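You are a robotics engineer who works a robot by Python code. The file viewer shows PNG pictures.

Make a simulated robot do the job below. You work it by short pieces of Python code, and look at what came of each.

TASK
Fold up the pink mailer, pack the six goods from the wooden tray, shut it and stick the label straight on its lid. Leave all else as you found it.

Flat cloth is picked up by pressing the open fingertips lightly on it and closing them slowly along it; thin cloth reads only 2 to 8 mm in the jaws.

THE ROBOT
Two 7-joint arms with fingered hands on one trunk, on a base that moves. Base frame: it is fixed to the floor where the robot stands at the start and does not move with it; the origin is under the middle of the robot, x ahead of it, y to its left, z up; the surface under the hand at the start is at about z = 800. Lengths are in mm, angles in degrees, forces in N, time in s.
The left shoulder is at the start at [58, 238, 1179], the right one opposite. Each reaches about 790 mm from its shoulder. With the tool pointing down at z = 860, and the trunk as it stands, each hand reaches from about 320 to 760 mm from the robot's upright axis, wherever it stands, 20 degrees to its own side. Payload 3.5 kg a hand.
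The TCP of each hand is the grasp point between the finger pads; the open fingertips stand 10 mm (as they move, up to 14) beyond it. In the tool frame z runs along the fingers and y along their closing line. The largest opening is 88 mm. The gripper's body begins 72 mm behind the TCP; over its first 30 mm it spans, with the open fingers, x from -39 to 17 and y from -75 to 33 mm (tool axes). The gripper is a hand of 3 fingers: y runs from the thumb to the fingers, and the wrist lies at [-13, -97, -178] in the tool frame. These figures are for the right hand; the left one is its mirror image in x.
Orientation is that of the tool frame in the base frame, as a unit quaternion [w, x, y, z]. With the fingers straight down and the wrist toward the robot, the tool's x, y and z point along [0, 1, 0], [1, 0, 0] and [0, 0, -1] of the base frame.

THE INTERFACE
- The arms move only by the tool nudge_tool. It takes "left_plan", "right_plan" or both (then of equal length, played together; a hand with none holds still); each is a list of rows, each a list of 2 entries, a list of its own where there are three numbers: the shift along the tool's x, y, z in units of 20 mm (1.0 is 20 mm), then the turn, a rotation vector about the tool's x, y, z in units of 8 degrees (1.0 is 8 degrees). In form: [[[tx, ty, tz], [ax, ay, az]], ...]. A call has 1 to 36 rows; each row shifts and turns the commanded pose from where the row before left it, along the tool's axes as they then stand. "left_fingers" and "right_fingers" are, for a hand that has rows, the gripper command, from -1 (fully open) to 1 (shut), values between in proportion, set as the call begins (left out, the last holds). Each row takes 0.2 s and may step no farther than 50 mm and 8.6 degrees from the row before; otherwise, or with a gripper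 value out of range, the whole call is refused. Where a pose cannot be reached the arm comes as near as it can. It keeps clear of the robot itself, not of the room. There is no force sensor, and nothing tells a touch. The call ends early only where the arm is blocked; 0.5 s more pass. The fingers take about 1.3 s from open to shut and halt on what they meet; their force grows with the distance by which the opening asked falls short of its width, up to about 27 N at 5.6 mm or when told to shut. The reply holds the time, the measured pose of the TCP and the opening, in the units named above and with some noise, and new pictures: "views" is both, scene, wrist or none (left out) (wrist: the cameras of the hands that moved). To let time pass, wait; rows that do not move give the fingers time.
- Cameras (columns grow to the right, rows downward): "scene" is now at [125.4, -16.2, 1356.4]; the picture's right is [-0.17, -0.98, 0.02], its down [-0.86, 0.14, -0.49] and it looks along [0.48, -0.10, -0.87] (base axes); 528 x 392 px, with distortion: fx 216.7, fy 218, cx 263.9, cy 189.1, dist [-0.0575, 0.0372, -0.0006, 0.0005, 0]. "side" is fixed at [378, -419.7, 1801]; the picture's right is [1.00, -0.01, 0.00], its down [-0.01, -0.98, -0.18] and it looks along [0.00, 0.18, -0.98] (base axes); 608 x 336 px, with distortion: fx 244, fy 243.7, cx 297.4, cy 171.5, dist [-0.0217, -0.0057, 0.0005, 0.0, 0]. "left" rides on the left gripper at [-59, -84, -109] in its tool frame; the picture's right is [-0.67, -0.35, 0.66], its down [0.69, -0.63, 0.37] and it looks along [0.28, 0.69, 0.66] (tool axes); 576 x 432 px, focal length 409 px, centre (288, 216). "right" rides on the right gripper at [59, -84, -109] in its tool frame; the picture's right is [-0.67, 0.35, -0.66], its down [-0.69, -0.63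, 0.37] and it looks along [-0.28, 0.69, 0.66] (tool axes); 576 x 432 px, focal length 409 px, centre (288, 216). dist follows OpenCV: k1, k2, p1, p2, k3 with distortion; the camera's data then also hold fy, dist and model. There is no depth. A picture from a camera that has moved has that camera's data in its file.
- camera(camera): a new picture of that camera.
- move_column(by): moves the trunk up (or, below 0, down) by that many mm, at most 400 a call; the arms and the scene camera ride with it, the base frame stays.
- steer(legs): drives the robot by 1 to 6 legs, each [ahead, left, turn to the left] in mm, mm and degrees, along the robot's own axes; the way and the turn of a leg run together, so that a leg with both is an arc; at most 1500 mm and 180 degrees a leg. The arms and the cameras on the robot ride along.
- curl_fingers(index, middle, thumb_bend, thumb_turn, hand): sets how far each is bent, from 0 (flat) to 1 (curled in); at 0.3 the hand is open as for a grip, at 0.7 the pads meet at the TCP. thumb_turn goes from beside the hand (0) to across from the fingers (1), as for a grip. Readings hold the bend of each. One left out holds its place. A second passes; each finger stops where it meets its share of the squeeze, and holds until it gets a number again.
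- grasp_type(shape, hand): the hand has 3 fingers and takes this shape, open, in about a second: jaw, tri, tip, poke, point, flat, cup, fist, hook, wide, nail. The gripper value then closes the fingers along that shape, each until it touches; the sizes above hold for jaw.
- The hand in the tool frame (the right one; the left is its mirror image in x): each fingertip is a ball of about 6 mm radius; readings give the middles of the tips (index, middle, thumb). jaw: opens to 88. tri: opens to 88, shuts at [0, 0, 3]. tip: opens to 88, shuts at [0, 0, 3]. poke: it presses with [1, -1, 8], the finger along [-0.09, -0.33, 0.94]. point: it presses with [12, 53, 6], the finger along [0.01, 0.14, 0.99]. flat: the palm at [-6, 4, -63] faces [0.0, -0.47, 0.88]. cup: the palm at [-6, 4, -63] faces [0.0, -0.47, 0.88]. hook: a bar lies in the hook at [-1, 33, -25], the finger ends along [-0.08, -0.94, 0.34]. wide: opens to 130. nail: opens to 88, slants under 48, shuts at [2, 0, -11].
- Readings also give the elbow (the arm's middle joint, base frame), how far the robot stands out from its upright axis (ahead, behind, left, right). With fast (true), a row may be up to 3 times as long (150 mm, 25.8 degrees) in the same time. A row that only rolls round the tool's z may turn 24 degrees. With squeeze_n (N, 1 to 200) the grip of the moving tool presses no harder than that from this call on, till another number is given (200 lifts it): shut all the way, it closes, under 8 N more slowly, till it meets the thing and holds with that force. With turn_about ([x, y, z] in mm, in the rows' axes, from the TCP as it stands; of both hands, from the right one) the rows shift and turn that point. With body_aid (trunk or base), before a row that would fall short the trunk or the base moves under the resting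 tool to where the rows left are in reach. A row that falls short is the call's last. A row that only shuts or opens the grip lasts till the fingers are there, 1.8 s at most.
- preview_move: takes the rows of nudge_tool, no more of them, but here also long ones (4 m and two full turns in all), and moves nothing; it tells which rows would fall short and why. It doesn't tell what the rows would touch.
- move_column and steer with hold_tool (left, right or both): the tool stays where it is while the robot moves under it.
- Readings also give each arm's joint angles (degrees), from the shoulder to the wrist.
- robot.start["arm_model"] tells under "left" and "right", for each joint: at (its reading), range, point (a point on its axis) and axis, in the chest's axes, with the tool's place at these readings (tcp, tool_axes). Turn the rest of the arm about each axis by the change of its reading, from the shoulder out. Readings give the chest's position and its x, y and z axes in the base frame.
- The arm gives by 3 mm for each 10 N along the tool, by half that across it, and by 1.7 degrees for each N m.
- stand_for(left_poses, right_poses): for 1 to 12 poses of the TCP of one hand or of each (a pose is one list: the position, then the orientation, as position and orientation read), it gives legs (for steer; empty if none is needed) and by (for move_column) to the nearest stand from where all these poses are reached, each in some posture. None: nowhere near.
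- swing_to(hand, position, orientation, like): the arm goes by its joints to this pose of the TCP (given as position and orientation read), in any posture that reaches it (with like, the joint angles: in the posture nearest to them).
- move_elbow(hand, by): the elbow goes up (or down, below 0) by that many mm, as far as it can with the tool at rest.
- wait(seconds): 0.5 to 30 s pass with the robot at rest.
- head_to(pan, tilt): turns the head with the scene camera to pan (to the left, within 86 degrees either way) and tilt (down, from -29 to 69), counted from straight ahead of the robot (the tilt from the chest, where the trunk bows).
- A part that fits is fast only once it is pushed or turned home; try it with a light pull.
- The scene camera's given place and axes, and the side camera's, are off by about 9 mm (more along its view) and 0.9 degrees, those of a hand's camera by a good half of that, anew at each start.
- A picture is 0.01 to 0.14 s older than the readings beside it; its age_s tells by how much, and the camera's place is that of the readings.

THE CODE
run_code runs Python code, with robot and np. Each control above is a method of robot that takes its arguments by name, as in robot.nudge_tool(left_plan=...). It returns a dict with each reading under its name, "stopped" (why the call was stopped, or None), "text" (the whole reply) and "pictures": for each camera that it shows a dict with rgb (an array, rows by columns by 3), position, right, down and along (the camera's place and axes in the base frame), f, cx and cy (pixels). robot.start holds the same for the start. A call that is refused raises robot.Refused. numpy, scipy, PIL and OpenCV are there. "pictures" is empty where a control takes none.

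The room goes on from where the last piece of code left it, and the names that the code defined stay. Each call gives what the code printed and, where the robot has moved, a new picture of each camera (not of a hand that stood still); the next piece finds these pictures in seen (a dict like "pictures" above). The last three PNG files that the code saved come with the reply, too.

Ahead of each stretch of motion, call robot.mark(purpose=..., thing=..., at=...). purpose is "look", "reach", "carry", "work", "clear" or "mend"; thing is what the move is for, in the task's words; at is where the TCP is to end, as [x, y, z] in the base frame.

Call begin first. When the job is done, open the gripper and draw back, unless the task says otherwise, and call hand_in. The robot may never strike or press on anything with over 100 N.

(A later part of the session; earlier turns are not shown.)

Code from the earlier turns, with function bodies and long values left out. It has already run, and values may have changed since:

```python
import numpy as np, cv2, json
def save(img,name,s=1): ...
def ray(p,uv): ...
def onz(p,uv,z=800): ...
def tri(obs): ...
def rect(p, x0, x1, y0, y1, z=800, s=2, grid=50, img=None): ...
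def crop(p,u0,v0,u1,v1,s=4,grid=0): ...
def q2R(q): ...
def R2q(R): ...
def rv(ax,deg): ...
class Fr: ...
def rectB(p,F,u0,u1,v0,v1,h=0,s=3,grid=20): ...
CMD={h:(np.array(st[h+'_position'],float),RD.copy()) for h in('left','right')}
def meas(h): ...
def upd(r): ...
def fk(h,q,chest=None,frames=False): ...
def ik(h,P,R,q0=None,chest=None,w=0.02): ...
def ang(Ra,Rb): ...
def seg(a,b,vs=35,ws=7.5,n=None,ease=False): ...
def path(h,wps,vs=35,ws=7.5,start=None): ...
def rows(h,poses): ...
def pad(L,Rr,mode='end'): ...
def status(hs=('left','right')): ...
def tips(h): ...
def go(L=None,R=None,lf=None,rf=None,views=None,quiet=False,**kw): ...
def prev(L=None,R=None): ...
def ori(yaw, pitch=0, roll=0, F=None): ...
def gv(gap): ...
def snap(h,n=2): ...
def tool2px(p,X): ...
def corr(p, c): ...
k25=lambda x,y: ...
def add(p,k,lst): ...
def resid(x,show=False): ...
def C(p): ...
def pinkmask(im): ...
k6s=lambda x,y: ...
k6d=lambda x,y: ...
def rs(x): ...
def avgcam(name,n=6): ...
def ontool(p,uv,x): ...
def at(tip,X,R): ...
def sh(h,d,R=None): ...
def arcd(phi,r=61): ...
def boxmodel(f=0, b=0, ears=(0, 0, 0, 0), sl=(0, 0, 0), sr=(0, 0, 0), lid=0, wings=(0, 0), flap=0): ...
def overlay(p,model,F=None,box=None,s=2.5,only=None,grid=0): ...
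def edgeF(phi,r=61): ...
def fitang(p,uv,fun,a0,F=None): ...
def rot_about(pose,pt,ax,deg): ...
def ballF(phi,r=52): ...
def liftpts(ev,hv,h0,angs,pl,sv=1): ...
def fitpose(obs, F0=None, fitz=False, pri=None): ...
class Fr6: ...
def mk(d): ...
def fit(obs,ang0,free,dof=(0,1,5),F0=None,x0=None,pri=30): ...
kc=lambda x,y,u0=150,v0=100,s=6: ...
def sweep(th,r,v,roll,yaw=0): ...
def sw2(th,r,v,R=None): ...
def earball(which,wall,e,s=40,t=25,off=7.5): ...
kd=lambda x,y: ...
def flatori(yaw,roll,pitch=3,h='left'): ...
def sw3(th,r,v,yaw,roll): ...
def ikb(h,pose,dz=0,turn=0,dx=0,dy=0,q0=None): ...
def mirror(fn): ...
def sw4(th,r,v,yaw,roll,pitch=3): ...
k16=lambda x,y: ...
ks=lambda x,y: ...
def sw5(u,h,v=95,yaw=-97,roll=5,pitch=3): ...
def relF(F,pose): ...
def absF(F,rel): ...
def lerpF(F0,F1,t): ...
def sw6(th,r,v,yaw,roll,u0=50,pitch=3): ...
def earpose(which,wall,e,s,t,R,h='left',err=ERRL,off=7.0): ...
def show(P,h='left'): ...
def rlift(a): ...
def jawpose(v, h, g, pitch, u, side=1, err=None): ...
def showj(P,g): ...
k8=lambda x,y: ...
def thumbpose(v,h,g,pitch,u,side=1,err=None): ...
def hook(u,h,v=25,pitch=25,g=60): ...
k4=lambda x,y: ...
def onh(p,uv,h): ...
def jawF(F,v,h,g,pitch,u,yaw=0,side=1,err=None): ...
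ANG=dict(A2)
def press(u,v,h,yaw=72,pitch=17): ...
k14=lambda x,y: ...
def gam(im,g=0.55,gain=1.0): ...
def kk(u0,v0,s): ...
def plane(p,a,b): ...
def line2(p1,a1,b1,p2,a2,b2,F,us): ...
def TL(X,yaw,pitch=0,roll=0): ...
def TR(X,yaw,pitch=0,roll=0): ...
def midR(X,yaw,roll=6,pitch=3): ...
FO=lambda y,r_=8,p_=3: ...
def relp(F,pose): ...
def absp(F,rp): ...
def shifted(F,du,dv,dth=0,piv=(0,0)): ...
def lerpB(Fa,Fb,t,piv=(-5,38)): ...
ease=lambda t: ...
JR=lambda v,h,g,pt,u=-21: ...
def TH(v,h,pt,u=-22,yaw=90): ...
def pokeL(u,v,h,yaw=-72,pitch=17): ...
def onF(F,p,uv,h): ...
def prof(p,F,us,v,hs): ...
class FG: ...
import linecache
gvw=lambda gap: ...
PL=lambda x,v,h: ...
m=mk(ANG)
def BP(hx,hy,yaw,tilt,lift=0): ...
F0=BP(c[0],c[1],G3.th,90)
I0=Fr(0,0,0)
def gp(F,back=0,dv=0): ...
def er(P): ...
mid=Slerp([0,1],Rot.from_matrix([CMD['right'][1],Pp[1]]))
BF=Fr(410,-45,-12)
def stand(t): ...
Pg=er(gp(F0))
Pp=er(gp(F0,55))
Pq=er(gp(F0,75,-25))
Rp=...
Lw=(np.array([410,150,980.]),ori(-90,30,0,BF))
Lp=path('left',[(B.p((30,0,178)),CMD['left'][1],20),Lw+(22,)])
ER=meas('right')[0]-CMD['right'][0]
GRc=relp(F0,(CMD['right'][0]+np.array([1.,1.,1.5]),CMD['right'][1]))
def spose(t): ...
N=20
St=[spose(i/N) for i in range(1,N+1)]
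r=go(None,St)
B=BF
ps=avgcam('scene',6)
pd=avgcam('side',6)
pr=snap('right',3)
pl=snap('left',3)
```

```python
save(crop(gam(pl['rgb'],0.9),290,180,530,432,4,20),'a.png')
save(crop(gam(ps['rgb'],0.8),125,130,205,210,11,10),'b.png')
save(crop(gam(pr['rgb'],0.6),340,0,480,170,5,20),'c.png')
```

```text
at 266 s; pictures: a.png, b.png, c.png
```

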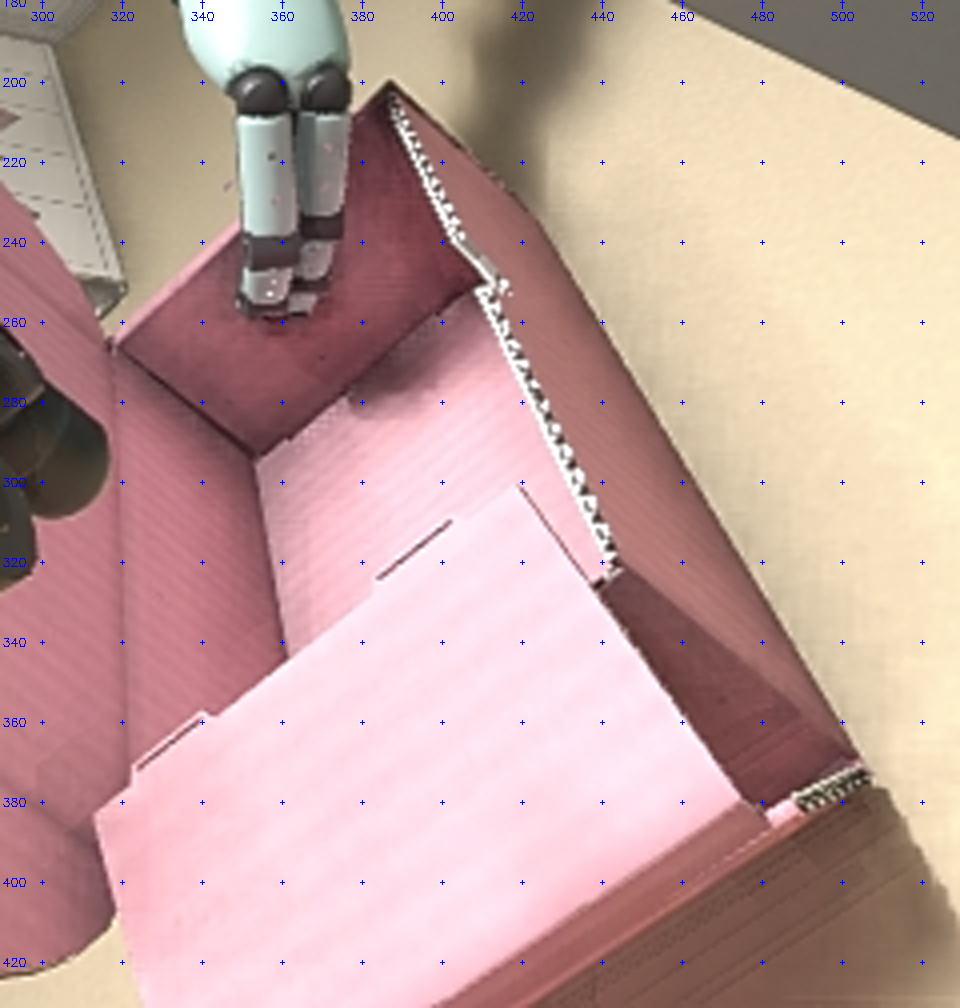

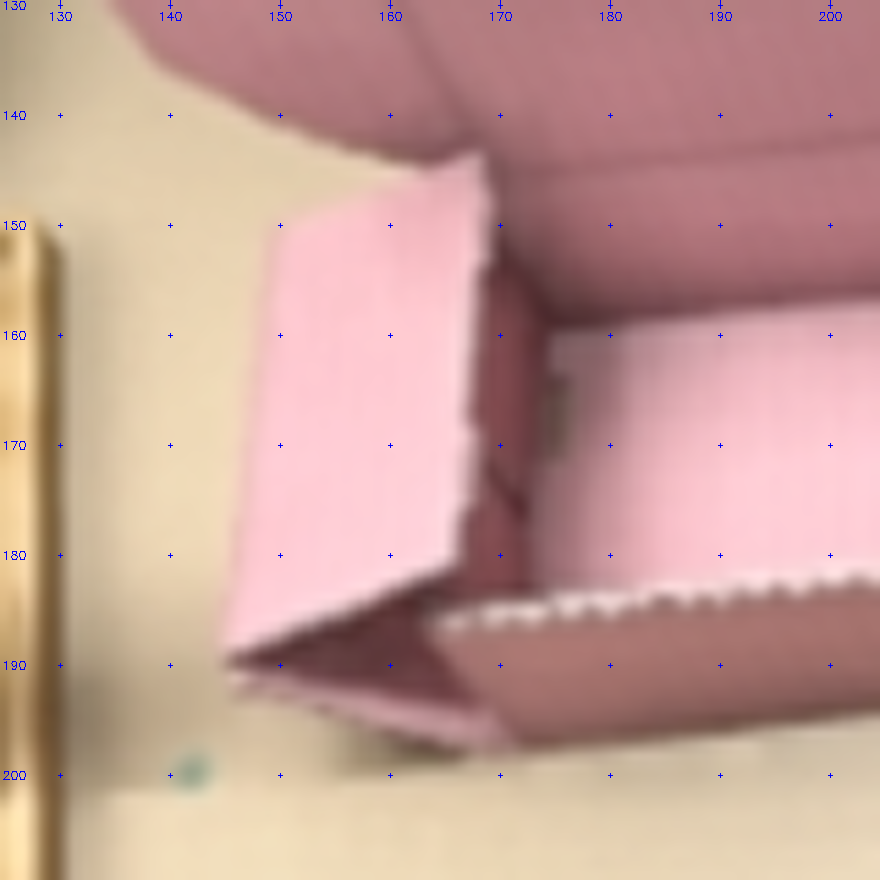

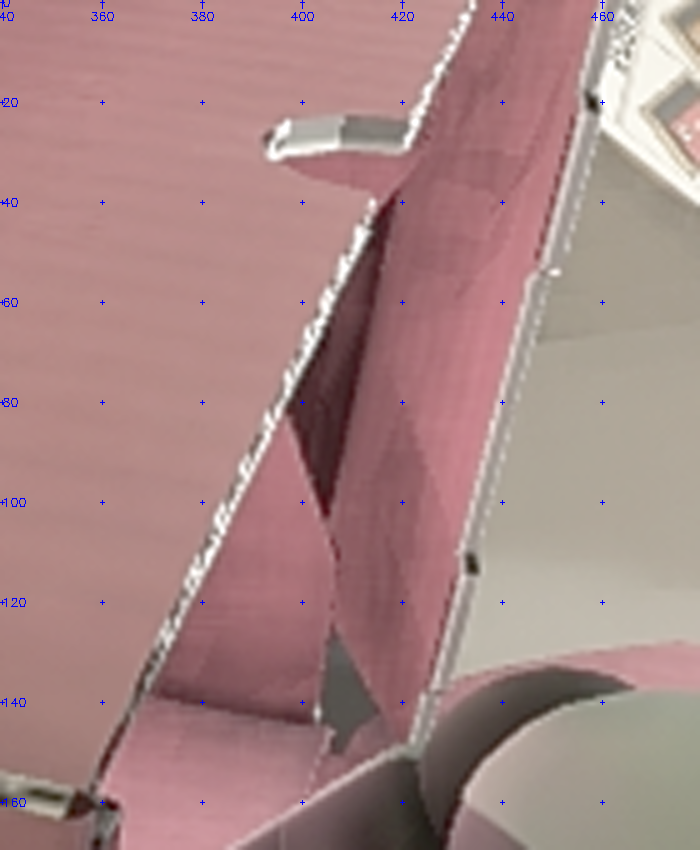

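```python
k3=kk(270,60,7); k4=kk(120,20,3.5)
obs=[(pl,(313,383),'innerL',1),(pl,(419.5,301),'innerL',10),(pl,(477,381),'innerL',11),(pl,(489,380),'outerL',2),(pl,(506,371),'floor',3),(pl,(443,322),'front',1),(pl,(387,204),'front',9),(pl,(424,235),'floor',2),
(ps,(168.3,143.3),'innerL',1),(ps,(165.8,180.8),'innerL',10),(ps,(145,189.5),'innerL',11),(ps,(149.5,150.3),'innerL',0),(ps,(172,197.8),'floor',3),(ps,(163,186.3),'front',1),(ps,k4(487,590),'floor',2),(ps,k4(108,327),'lid',1),(ps,k4(442,293),'lid',2),
(pr,(421,150),'innerL',1),(pr,(131,116),'floor',2),(pr,(358,160),'outerR',2),(pr,(321,405),'outerR',1),(pr,(191,351),'floor',1)]
x,d=fit(obs,ANG,['f','b','l1','l2','l3','lid'],dof=range(6),F0=BF)
FU=Fr6(BF,x); ANG.update(d); m=mk(ANG)
for n,i in(('floor',0),('floor',1),('floor',2),('floor',3),('outerL',2),('innerL',11),('innerL',10),('innerL',1),('innerL',3)): print(n,i,B.inv(FU.p(m[n][i])).round(1))
save(overlay(pl,m,FU,(290,180,530,432),4,only=['floor','front','back','outerL','innerL','stripL','eFL','eBL']),'a.png')
save(overlay(pd,m,FU,(280,80,340,165),10,only=['floor','front','back','outerL','innerL','stripL','eFL','eBL']),'b.png')
ks=[k_ for k_ in linecache.cache if k_.startswith('code')]
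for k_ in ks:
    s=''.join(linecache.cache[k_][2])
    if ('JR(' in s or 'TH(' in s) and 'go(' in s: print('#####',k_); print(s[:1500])
```

```text
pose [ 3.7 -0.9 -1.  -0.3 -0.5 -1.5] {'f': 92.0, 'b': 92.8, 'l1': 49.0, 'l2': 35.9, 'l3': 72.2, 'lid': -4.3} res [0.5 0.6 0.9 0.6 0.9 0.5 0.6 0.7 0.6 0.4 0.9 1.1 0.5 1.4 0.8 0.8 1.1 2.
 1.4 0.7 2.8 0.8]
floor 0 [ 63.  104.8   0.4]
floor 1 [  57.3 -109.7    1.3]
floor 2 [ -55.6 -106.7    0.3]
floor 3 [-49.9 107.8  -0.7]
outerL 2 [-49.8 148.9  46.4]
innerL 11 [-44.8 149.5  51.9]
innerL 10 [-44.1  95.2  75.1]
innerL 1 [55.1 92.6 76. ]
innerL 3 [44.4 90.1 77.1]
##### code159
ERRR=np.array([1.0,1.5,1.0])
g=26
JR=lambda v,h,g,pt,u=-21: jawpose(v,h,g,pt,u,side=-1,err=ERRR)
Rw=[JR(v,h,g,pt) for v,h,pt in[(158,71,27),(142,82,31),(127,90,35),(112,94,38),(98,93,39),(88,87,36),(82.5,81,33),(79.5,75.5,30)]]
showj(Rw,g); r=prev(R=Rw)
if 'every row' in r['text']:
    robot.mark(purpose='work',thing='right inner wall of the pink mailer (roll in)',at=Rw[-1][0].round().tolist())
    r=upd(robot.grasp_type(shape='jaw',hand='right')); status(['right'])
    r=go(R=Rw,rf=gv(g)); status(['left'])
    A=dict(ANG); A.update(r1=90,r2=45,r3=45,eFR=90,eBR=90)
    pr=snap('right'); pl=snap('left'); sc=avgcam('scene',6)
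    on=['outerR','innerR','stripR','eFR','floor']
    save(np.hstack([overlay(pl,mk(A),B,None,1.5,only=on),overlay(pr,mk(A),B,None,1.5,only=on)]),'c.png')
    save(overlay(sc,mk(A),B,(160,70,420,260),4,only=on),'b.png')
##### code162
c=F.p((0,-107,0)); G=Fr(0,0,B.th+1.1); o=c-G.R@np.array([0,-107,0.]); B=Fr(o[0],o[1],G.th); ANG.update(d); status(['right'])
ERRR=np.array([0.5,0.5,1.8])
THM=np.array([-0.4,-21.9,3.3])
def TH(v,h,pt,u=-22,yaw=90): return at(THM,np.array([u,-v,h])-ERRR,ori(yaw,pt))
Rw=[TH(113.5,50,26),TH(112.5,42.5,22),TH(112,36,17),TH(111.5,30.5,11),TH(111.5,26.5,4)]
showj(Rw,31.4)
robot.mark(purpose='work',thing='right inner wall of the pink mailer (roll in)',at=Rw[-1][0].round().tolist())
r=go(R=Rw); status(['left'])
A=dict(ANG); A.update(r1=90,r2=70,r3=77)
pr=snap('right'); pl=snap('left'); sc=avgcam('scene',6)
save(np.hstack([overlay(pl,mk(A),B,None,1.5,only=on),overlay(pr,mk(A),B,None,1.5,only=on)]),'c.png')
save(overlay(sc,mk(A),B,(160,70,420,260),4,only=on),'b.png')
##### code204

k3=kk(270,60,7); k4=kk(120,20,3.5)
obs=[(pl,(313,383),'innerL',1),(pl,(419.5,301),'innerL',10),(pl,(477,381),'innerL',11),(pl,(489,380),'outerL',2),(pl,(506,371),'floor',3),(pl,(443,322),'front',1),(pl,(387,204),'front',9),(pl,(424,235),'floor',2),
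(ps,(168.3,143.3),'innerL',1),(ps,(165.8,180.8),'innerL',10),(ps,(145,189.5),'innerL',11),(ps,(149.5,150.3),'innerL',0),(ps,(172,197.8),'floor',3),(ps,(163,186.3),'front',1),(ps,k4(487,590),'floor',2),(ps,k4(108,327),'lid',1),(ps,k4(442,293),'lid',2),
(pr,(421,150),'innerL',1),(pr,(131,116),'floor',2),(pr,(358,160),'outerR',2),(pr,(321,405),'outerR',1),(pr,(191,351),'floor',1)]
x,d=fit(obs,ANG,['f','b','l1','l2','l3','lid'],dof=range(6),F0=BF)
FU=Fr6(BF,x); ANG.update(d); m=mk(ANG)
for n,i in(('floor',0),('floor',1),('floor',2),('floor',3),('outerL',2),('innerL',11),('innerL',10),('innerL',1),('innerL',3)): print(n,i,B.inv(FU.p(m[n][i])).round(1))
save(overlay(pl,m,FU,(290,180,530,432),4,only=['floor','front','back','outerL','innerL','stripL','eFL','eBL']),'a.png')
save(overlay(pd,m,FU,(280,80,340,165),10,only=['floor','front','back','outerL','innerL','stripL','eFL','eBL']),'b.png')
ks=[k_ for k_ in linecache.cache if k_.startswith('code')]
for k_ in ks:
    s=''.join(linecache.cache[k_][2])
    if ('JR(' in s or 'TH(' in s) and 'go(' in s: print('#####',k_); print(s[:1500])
at 266 s; pictures: a.png, b.png
```

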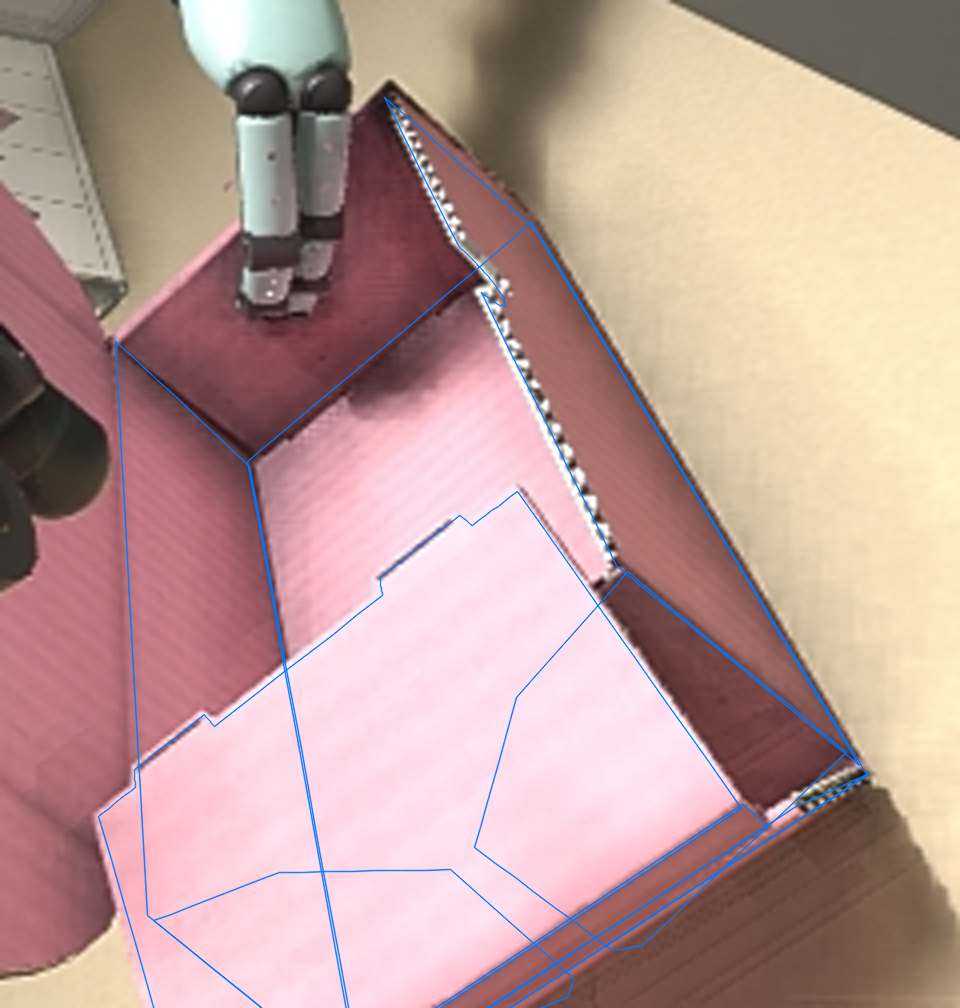

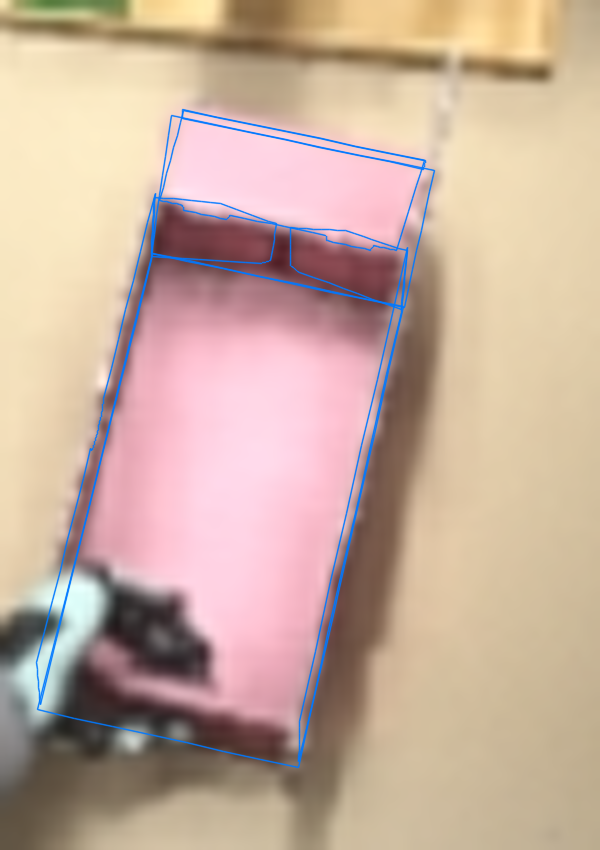

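```python
c=FU.p((0,0,0)); B=Fr(c[0],c[1],-13.5); print(c)
ERRL=np.array([0.5,2.0,1.5])
TO=np.array([0,-50.,1.]); TM=np.array([0.4,-21.9,3.3])
def THL(v,h,pt,u=-22,T=None,yaw=-90): return at(TM if T is None else T,np.array([u,v,h])-ERRL,ori(yaw,pt))
Pc=THL(118,52,37)
Lp=path('left',[THL(190,85,35,T=TO)+(28,),THL(166,41,37,T=TO)+(20,),THL(154,35,37,T=TO)+(12,),Pc+(7,)])
for P in Lp:
    print(B.inv(np.array([TO,[2,49.5,2.5],[0,-75,-72],[13,-97,-178],[-59,-84,-109]])@P[1].T+P[0]).round(0).tolist())
r=prev(Lp)
if 'every row' in r['text']:
    robot.mark(purpose="mend",thing="left side wall of the pink mailer (raise it again)",at=[float(x) for x in Lp[-1][0]])
    upd(robot.grasp_type(shape='jaw',hand='left'))
    r=go(Lp,None,lf=-1,squeeze_n=26); status(['right'])
    ps=avgcam('scene',6); pr=snap('right',3); pl=snap('left',3)
    A=dict(ANG); A.update(l1=57); on=['outerL','innerL','stripL','floor','front']
    save(overlay(ps,mk(A),B,(100,100,280,230),5,only=on),'a.png'); save(np.hstack([overlay(pl,mk(A),B,None,1.4,only=on),overlay(pr,mk(A),B,None,1.4,only=on)]),'c.png')
```

```text
[413.42590998 -46.68342303 799.03424579]
[[-41.0, 218.0, 131.0], [-38.0, 133.0, 182.0], [-42.0, 278.0, 180.0], [-30.0, 352.0, 258.0], [-102.0, 304.0, 206.0]]
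[[-32.0, 203.0, 107.0], [-29.0, 119.0, 160.0], [-32.0, 264.0, 154.0], [-20.0, 341.0, 231.0], [-92.0, 291.0, 180.0]]
[[-23.0, 188.0, 84.0], [-20.0, 106.0, 139.0], [-23.0, 250.0, 129.0], [-10.0, 329.0, 203.0], [-82.0, 279.0, 154.0]]
[[-23.0, 180.0, 69.0], [-21.0, 98.0, 126.0], [-23.0, 243.0, 114.0], [-10.0, 323.0, 187.0], [-82.0, 272.0, 138.0]]
[[-22.0, 172.0, 54.0], [-20.0, 91.0, 112.0], [-23.0, 235.0, 98.0], [-10.0, 316.0, 171.0], [-82.0, 265.0, 123.0]]
[[-22.0, 164.0, 40.0], [-20.0, 84.0, 98.0], [-23.0, 228.0, 83.0], [-10.0, 309.0, 154.0], [-82.0, 257.0, 107.0]]
[[-23.0, 158.0, 36.0], [-20.0, 78.0, 95.0], [-23.0, 222.0, 80.0], [-10.0, 303.0, 151.0], [-82.0, 251.0, 104.0]]
[[-23.0, 152.0, 34.0], [-20.0, 72.0, 92.0], [-23.0, 216.0, 77.0], [-10.0, 297.0, 148.0], [-82.0, 245.0, 101.0]]
[[-23.0, 146.0, 34.0], [-21.0, 66.0, 93.0], [-23.0, 210.0, 78.0], [-10.0, 291.0, 149.0], [-82.0, 239.0, 102.0]]
[[-23.0, 140.0, 35.0], [-21.0, 59.0, 94.0], [-23.0, 204.0, 79.0], [-10.0, 285.0, 150.0], [-82.0, 233.0, 103.0]]
every row is in reach
left fingertips at the last pose, as now bent (base frame): [[412.0, 59.0, 865.0], [428.0, 82.0, 897.0], [416.0, 82.0, 893.0]]
t 269.6
left B [-23.1 103.   67.9] err [-0.2  2.5  1.6] aerr [-0.   0.2  0.4] gap 81.8 bend [0.3, 0.3, 0.35, 0.97] q [24.5, 27.0, 1.4, 99.1, 134.1, -106.7, -31.9] elb [208.0, 326.7, 866.6]
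   tips(B) [[-27.5, 61.7, 96.4], [-13.8, 60.8, 95.8], [-23.1, 142.7, 35.5]] tool [[-4.7, 50.1, 2.1], [9.0, 50.6, 3.2], [0.4, -51.2, 2.0]]
right B [   4.2 -104.6   43. ] err [0.4 1.  1.3] aerr [-0.6 -0.4  0.2] gap 3.5 bend [0.69, 0.69, 0.67, 1.0] q [50.4, 53.7, -62.9, 128.7, 34.7, -55.8, 4.7] elb [131.2, -474.0, 991.1]
   tips(B) [[2.6, -97.7, 37.6], [11.9, -98.1, 45.7], [6.5, -113.1, 41.4]] tool [[4.8, 7.0, 2.7], [-7.5, 6.3, 3.6], [-0.2, -8.5, 2.6]]
at 270 s; pictures: scene, left, side, a.png, c.png
```

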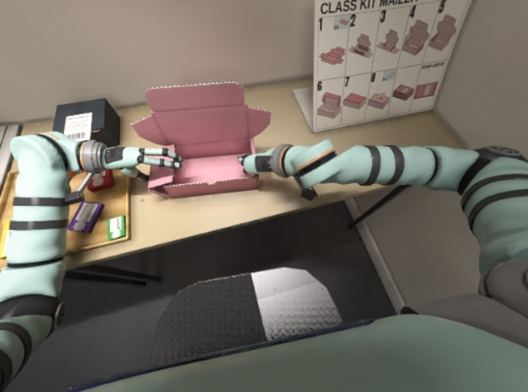

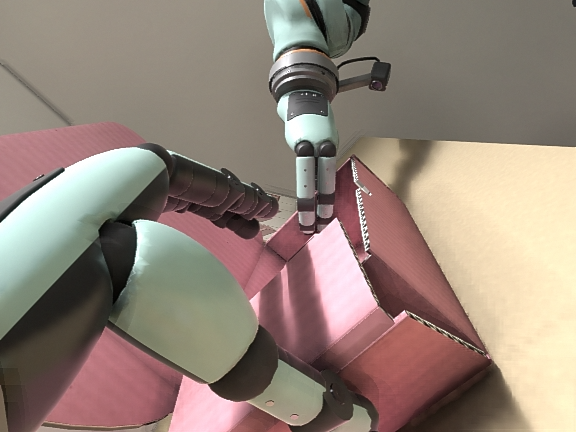

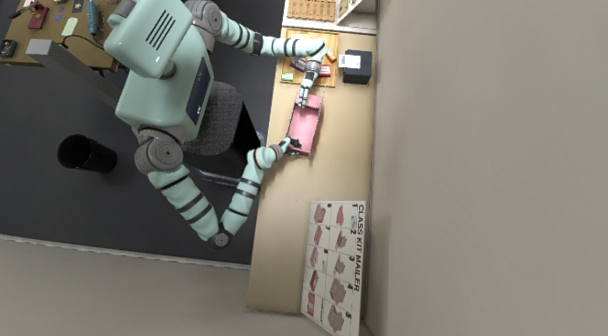

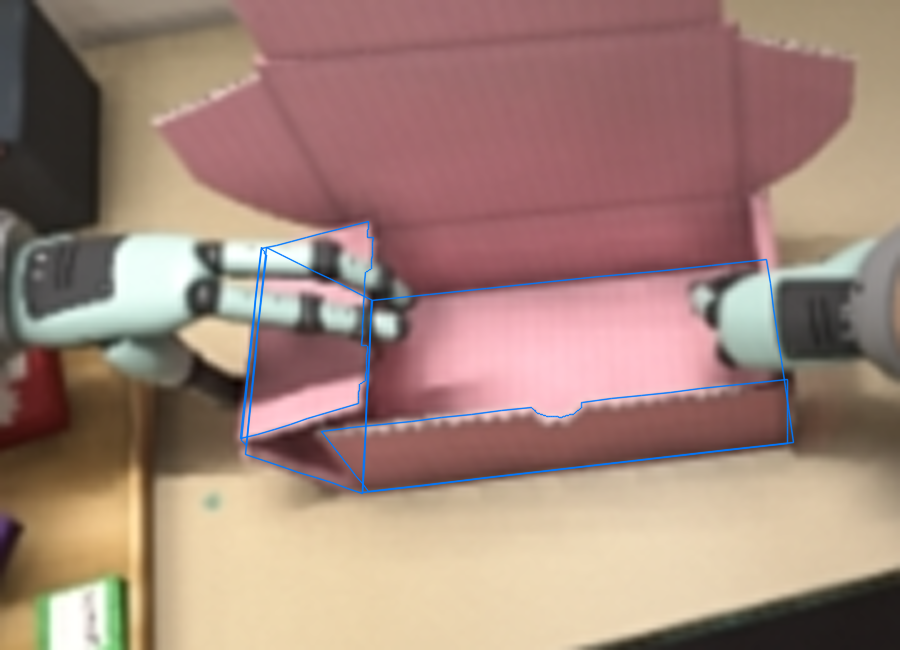

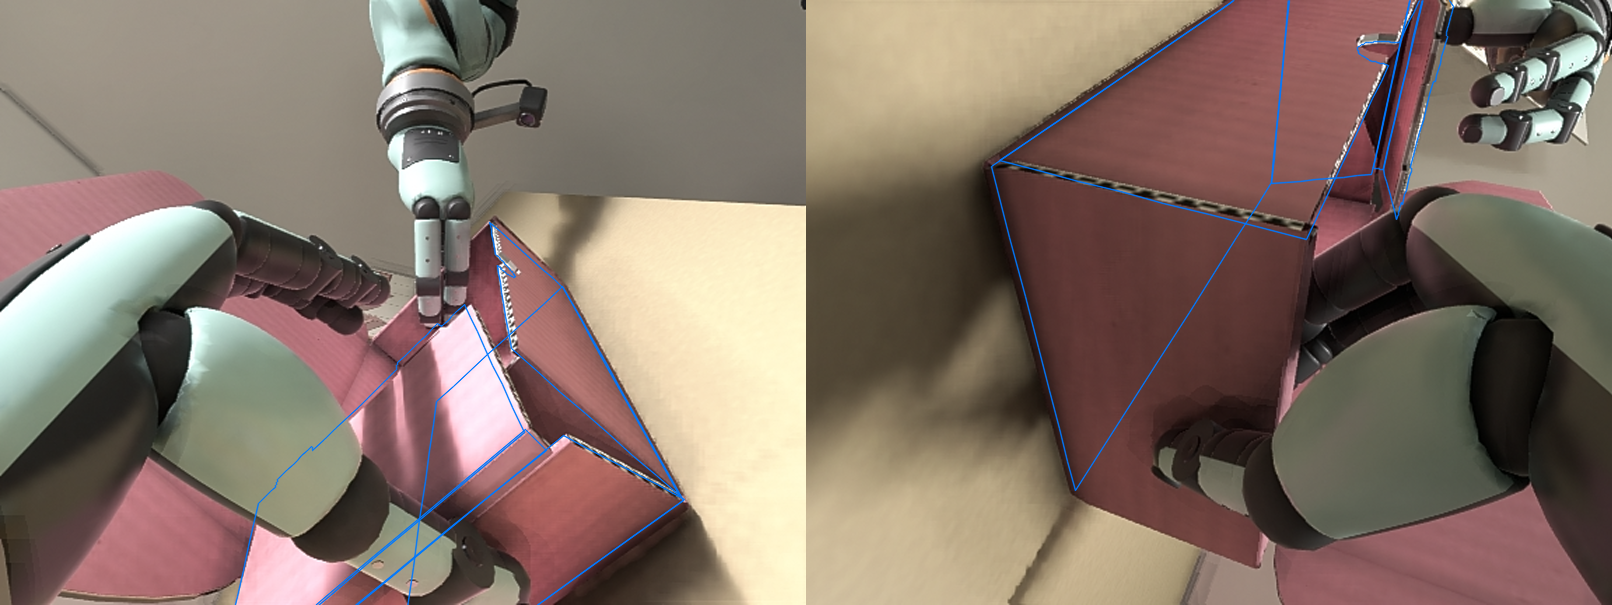

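```python
Lp=[CMD['left']]*4+path('left',[THL(115.5,52,31)+(6,),THL(113.5,50,26)+(6,)],ws=4)
robot.mark(purpose="mend",thing="left side wall of the pink mailer (roll it in again)",at=[float(x) for x in Lp[-1][0]])
r=go(Lp,None,lf=gv(26)); status(['right'])
ps=avgcam('scene',6); pr=snap('right',3); pl=snap('left',3)
A=dict(ANG); A.update(l1=90,eFL=90,eBL=90)
save(overlay(ps,mk(A),B,(100,100,280,230),5,only=on),'a.png'); save(np.hstack([overlay(pl,mk(A),B,None,1.4,only=on),overlay(pr,mk(A),B,None,1.4,only=on)]),'c.png')
```

```text
t 273.2
left B [-23.   96.2  63.1] err [-0.1  2.9  2. ] aerr [-0.2 -0.1  0.5] gap 13.2 bend [0.68, 0.69, 0.6, 1.0] q [26.9, 29.9, -3.4, 104.1, 125.6, -105.9, -25.2] elb [222.2, 333.6, 879.3]
   tips(B) [[-27.2, 87.9, 63.0], [-13.7, 88.0, 64.4], [-22.2, 114.1, 51.1]] tool [[-4.3, 7.3, 3.7], [9.2, 8.0, 2.5], [1.0, -21.4, 2.9]]
right B [   3.4 -103.9   43.1] err [-0.4  1.7  1.4] aerr [-0.8 -0.4  0.2] gap 3.6 bend [0.7, 0.7, 0.67, 1.0] q [50.5, 53.7, -63.0, 128.6, 34.7, -55.8, 4.6] elb [131.0, -475.1, 992.3]
   tips(B) [[2.3, -97.0, 37.5], [11.1, -97.3, 45.8], [5.7, -112.3, 41.5]] tool [[4.6, 7.0, 3.2], [-7.5, 6.3, 3.6], [-0.2, -8.5, 2.6]]
at 273 s; pictures: scene, left, side, a.png, c.png
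```

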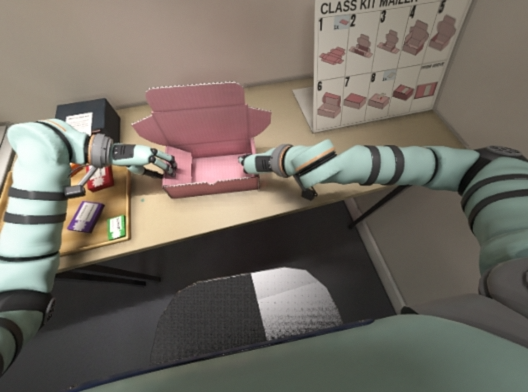

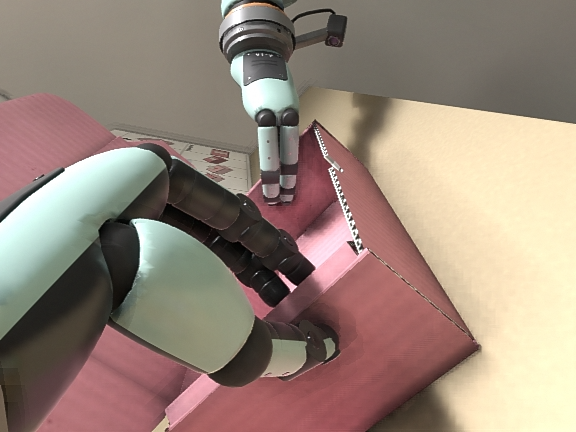

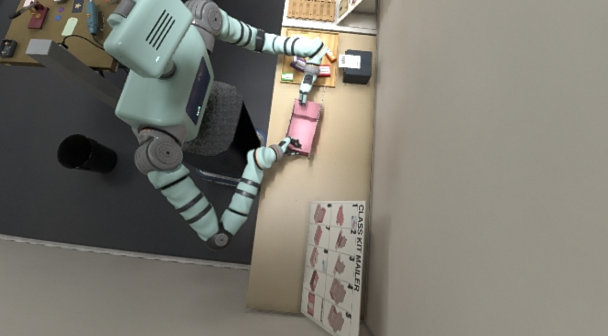

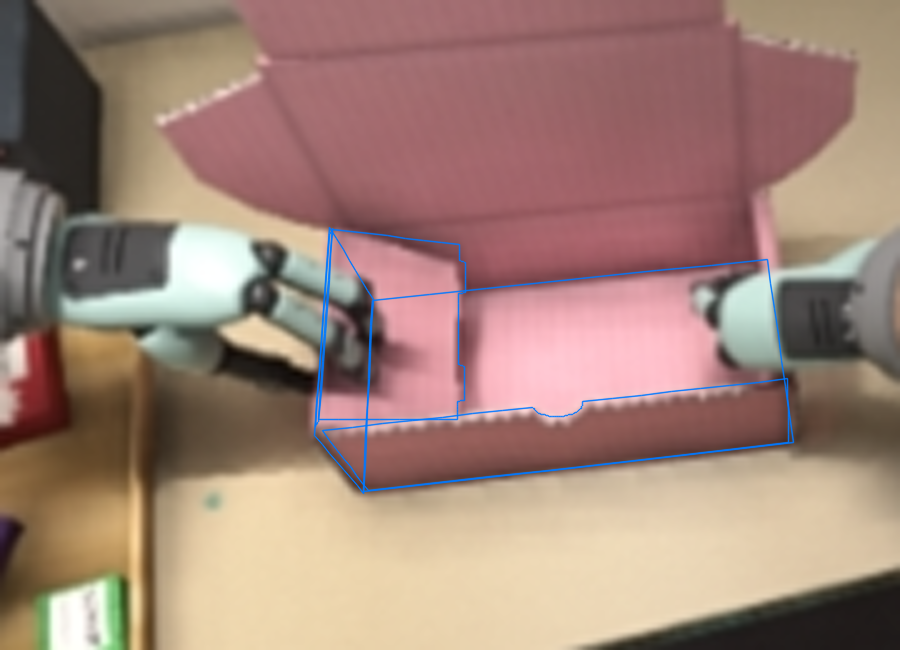

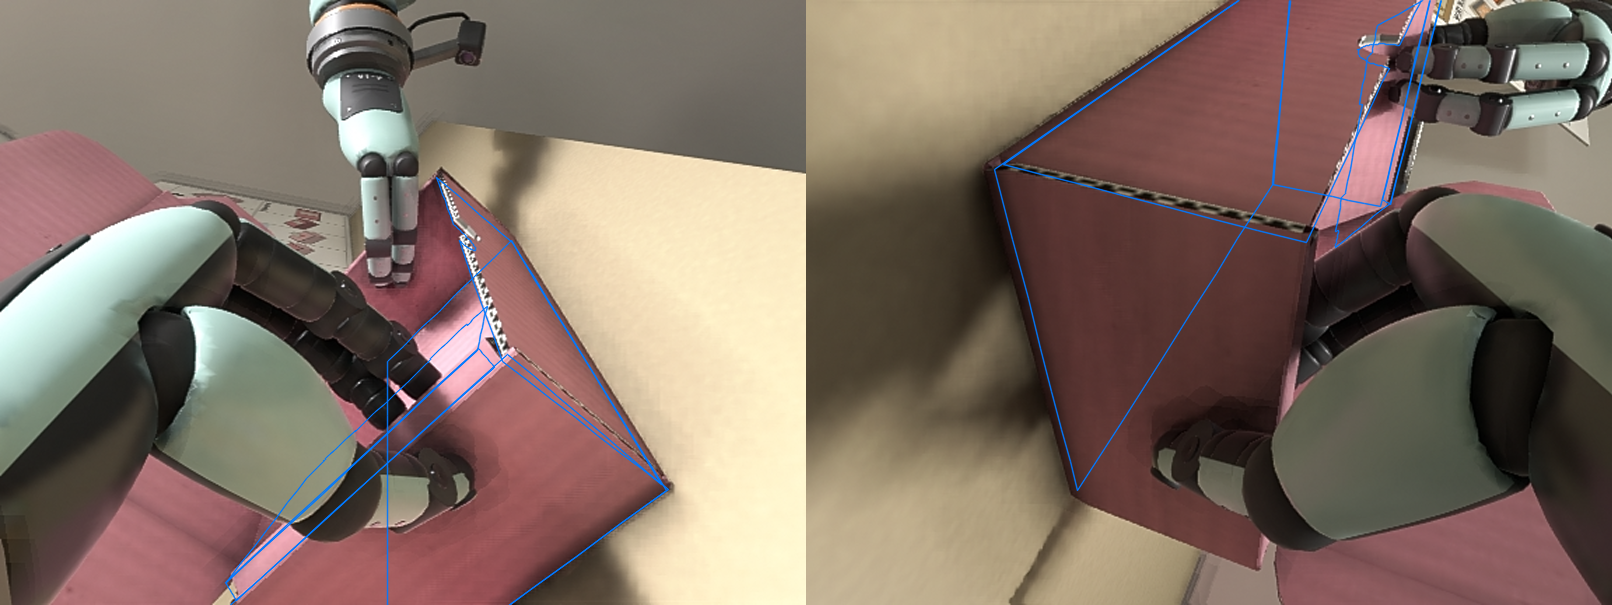

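```python
Lp=[CMD['left']]+[THL(113.2,46,24),THL(112.8,42,22),THL(112.5,36,17),THL(112.2,30.5,11),THL(112.2,26.5,4)]
r=go(Lp,None,lf=gv(29.5)); status(['right'])
ps=avgcam('scene',6); pr=snap('right',3); pl=snap('left',3)
A=dict(ANG); A.update(l1=90,l2=70,l3=77,eFL=90,eBL=90)
save(overlay(ps,mk(A),B,(100,100,280,230),5,only=on),'a.png'); save(np.hstack([overlay(pl,mk(A),B,None,1.4,only=on),overlay(pr,mk(A),B,None,1.4,only=on)]),'c.png')
```

```text
t 275.9
left B [-24.2  92.4  33.3] err [-1.3  3.8  3.5] aerr [0.2 0.1 0.6] gap 21.5 bend [0.65, 0.64, 0.57, 1.0] q [33.0, 33.6, -15.4, 108.1, 111.2, -110.2, -12.1] elb [251.3, 332.4, 899.2]
   tips(B) [[-29.5, 79.0, 31.4], [-15.1, 77.9, 32.3], [-24.5, 110.3, 29.6]] tool [[-5.5, 13.2, 2.8], [8.9, 14.5, 1.9], [-0.1, -18.1, 2.5]]
right B [   5.3 -106.5   42.5] err [ 1.5 -0.9  0.8] aerr [-0.6 -0.3  0.1] gap 3.6 bend [0.71, 0.7, 0.66, 1.0] q [50.3, 54.0, -62.8, 128.7, 34.7, -55.7, 4.7] elb [127.2, -475.8, 992.3]
   tips(B) [[4.0, -101.6, 38.4], [12.3, -100.5, 46.6], [6.8, -117.2, 41.4]] tool [[3.7, 5.0, 2.0], [-8.0, 5.8, 2.2], [0.0, -10.7, 1.7]]
at 276 s; pictures: scene, left, side, a.png, c.png
```

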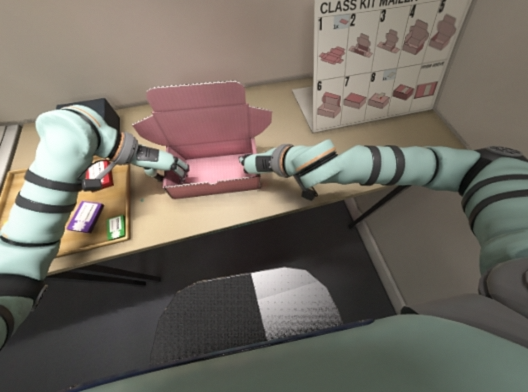

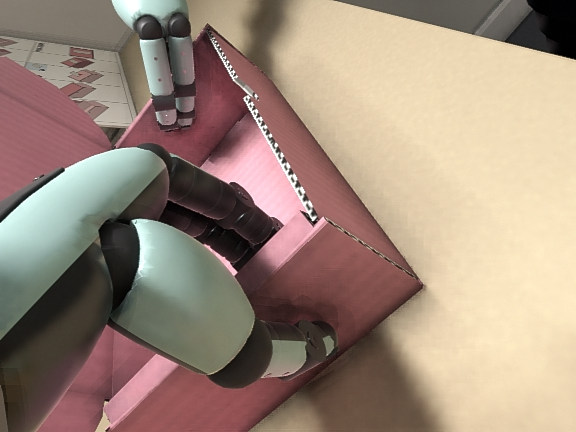

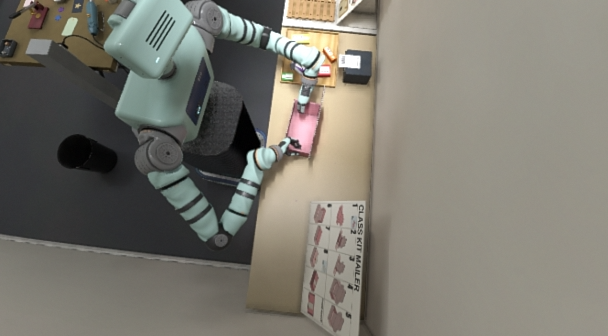

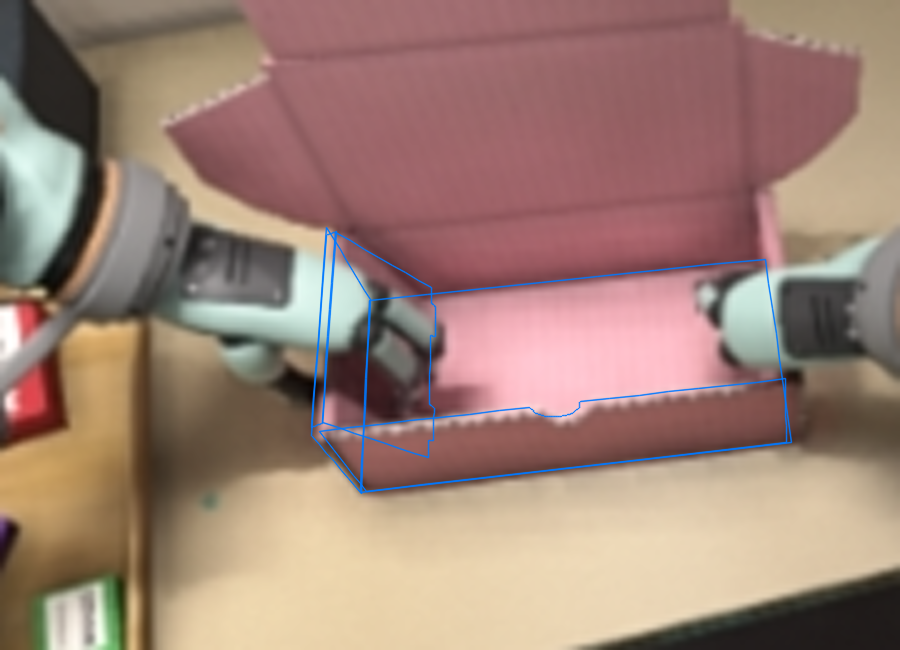

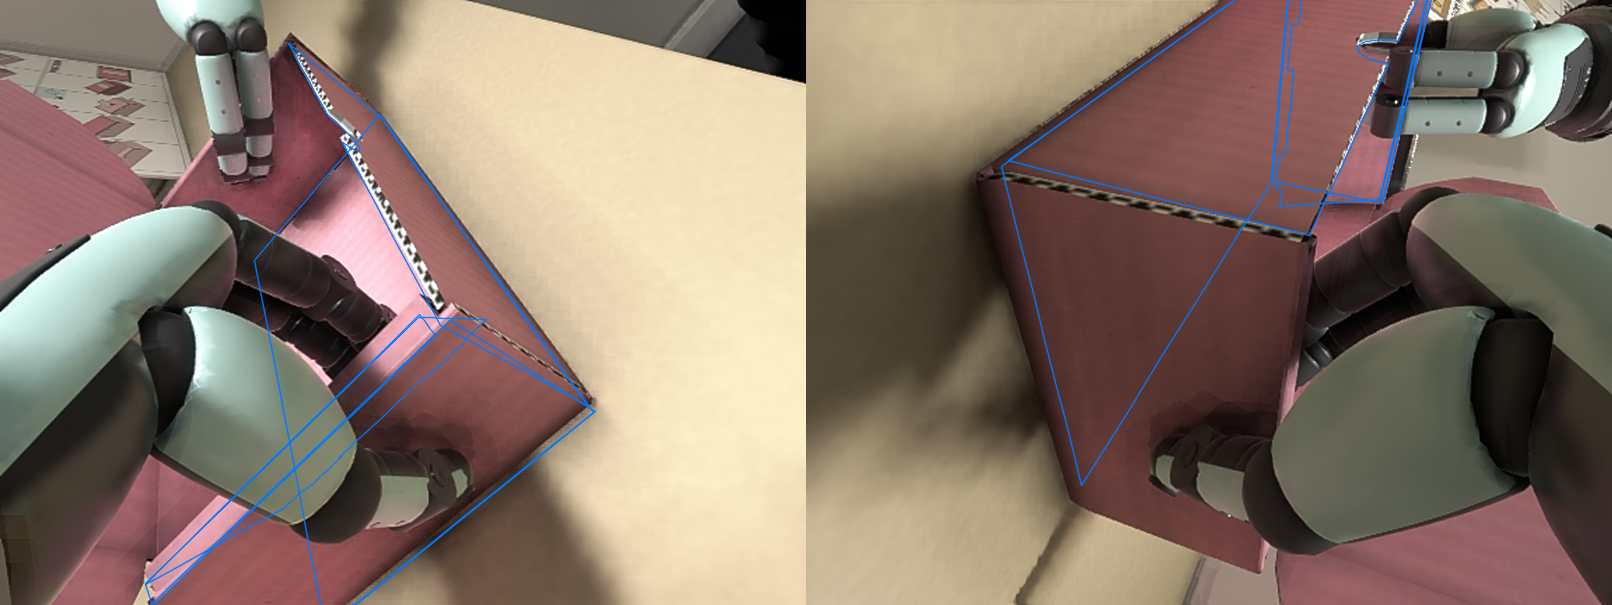

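```python
ERRL=np.array([-0.5,2.0,1.8])
Lp=[TL((-23,97,29.5),-90,1),TL((-23,101,27),-90,-2),TL((-23,102.5,25),-90,-5),TL((-23,102.5,23.5),-90,-8)]; Lp+=[Lp[-1]]*2
r=go(Lp,None,lf=1,squeeze_n=25); status(['right'])
ps=avgcam('scene',6); pr=snap('right',3); pl=snap('left',5); pd=avgcam('side',6)
A=dict(ANG); A.update(l1=90,l2=90,l3=90,eFL=90,eBL=90)
save(overlay(ps,mk(A),B,(100,100,280,230),5,only=on),'a.png'); save(np.hstack([overlay(pl,mk(A),B,None,1.4,only=on),overlay(pr,mk(A),B,None,1.4,only=on)]),'c.png')
save(crop(gam(pl['rgb'],0.7),220,130,460,330,4,20),'b.png')
```

```text
t 277.7
left B [-22.6 100.3  27.4] err [-0.1 -0.2  5.7] aerr [-0.1 -0.2  0.4] gap 10.2 bend [0.71, 0.71, 0.62, 1.0] q [37.5, 36.1, -21.9, 109.2, 107.6, -115.3, -4.0] elb [271.8, 334.5, 913.8]
   tips(B) [[-28.4, 94.4, 24.4], [-13.7, 94.4, 26.0], [-23.5, 110.5, 27.6]] tool [[-5.9, 6.2, 2.1], [8.8, 6.1, 0.6], [-0.9, -10.1, 1.2]]
right B [   3.  -104.4   43.2] err [-0.8  1.2  1.5] aerr [-0.3 -0.3  0. ] gap 3.8 bend [0.7, 0.7, 0.66, 1.0] q [50.3, 53.8, -62.8, 128.6, 34.6, -55.5, 4.7] elb [127.2, -475.8, 992.3]
   tips(B) [[3.0, -97.5, 37.6], [11.0, -98.0, 47.7], [4.8, -113.7, 41.8]] tool [[3.8, 6.9, 4.0], [-9.0, 6.1, 2.6], [0.0, -9.3, 2.1]]
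at 278 s; pictures: scene, left, side, a.png, c.png, b.png
```

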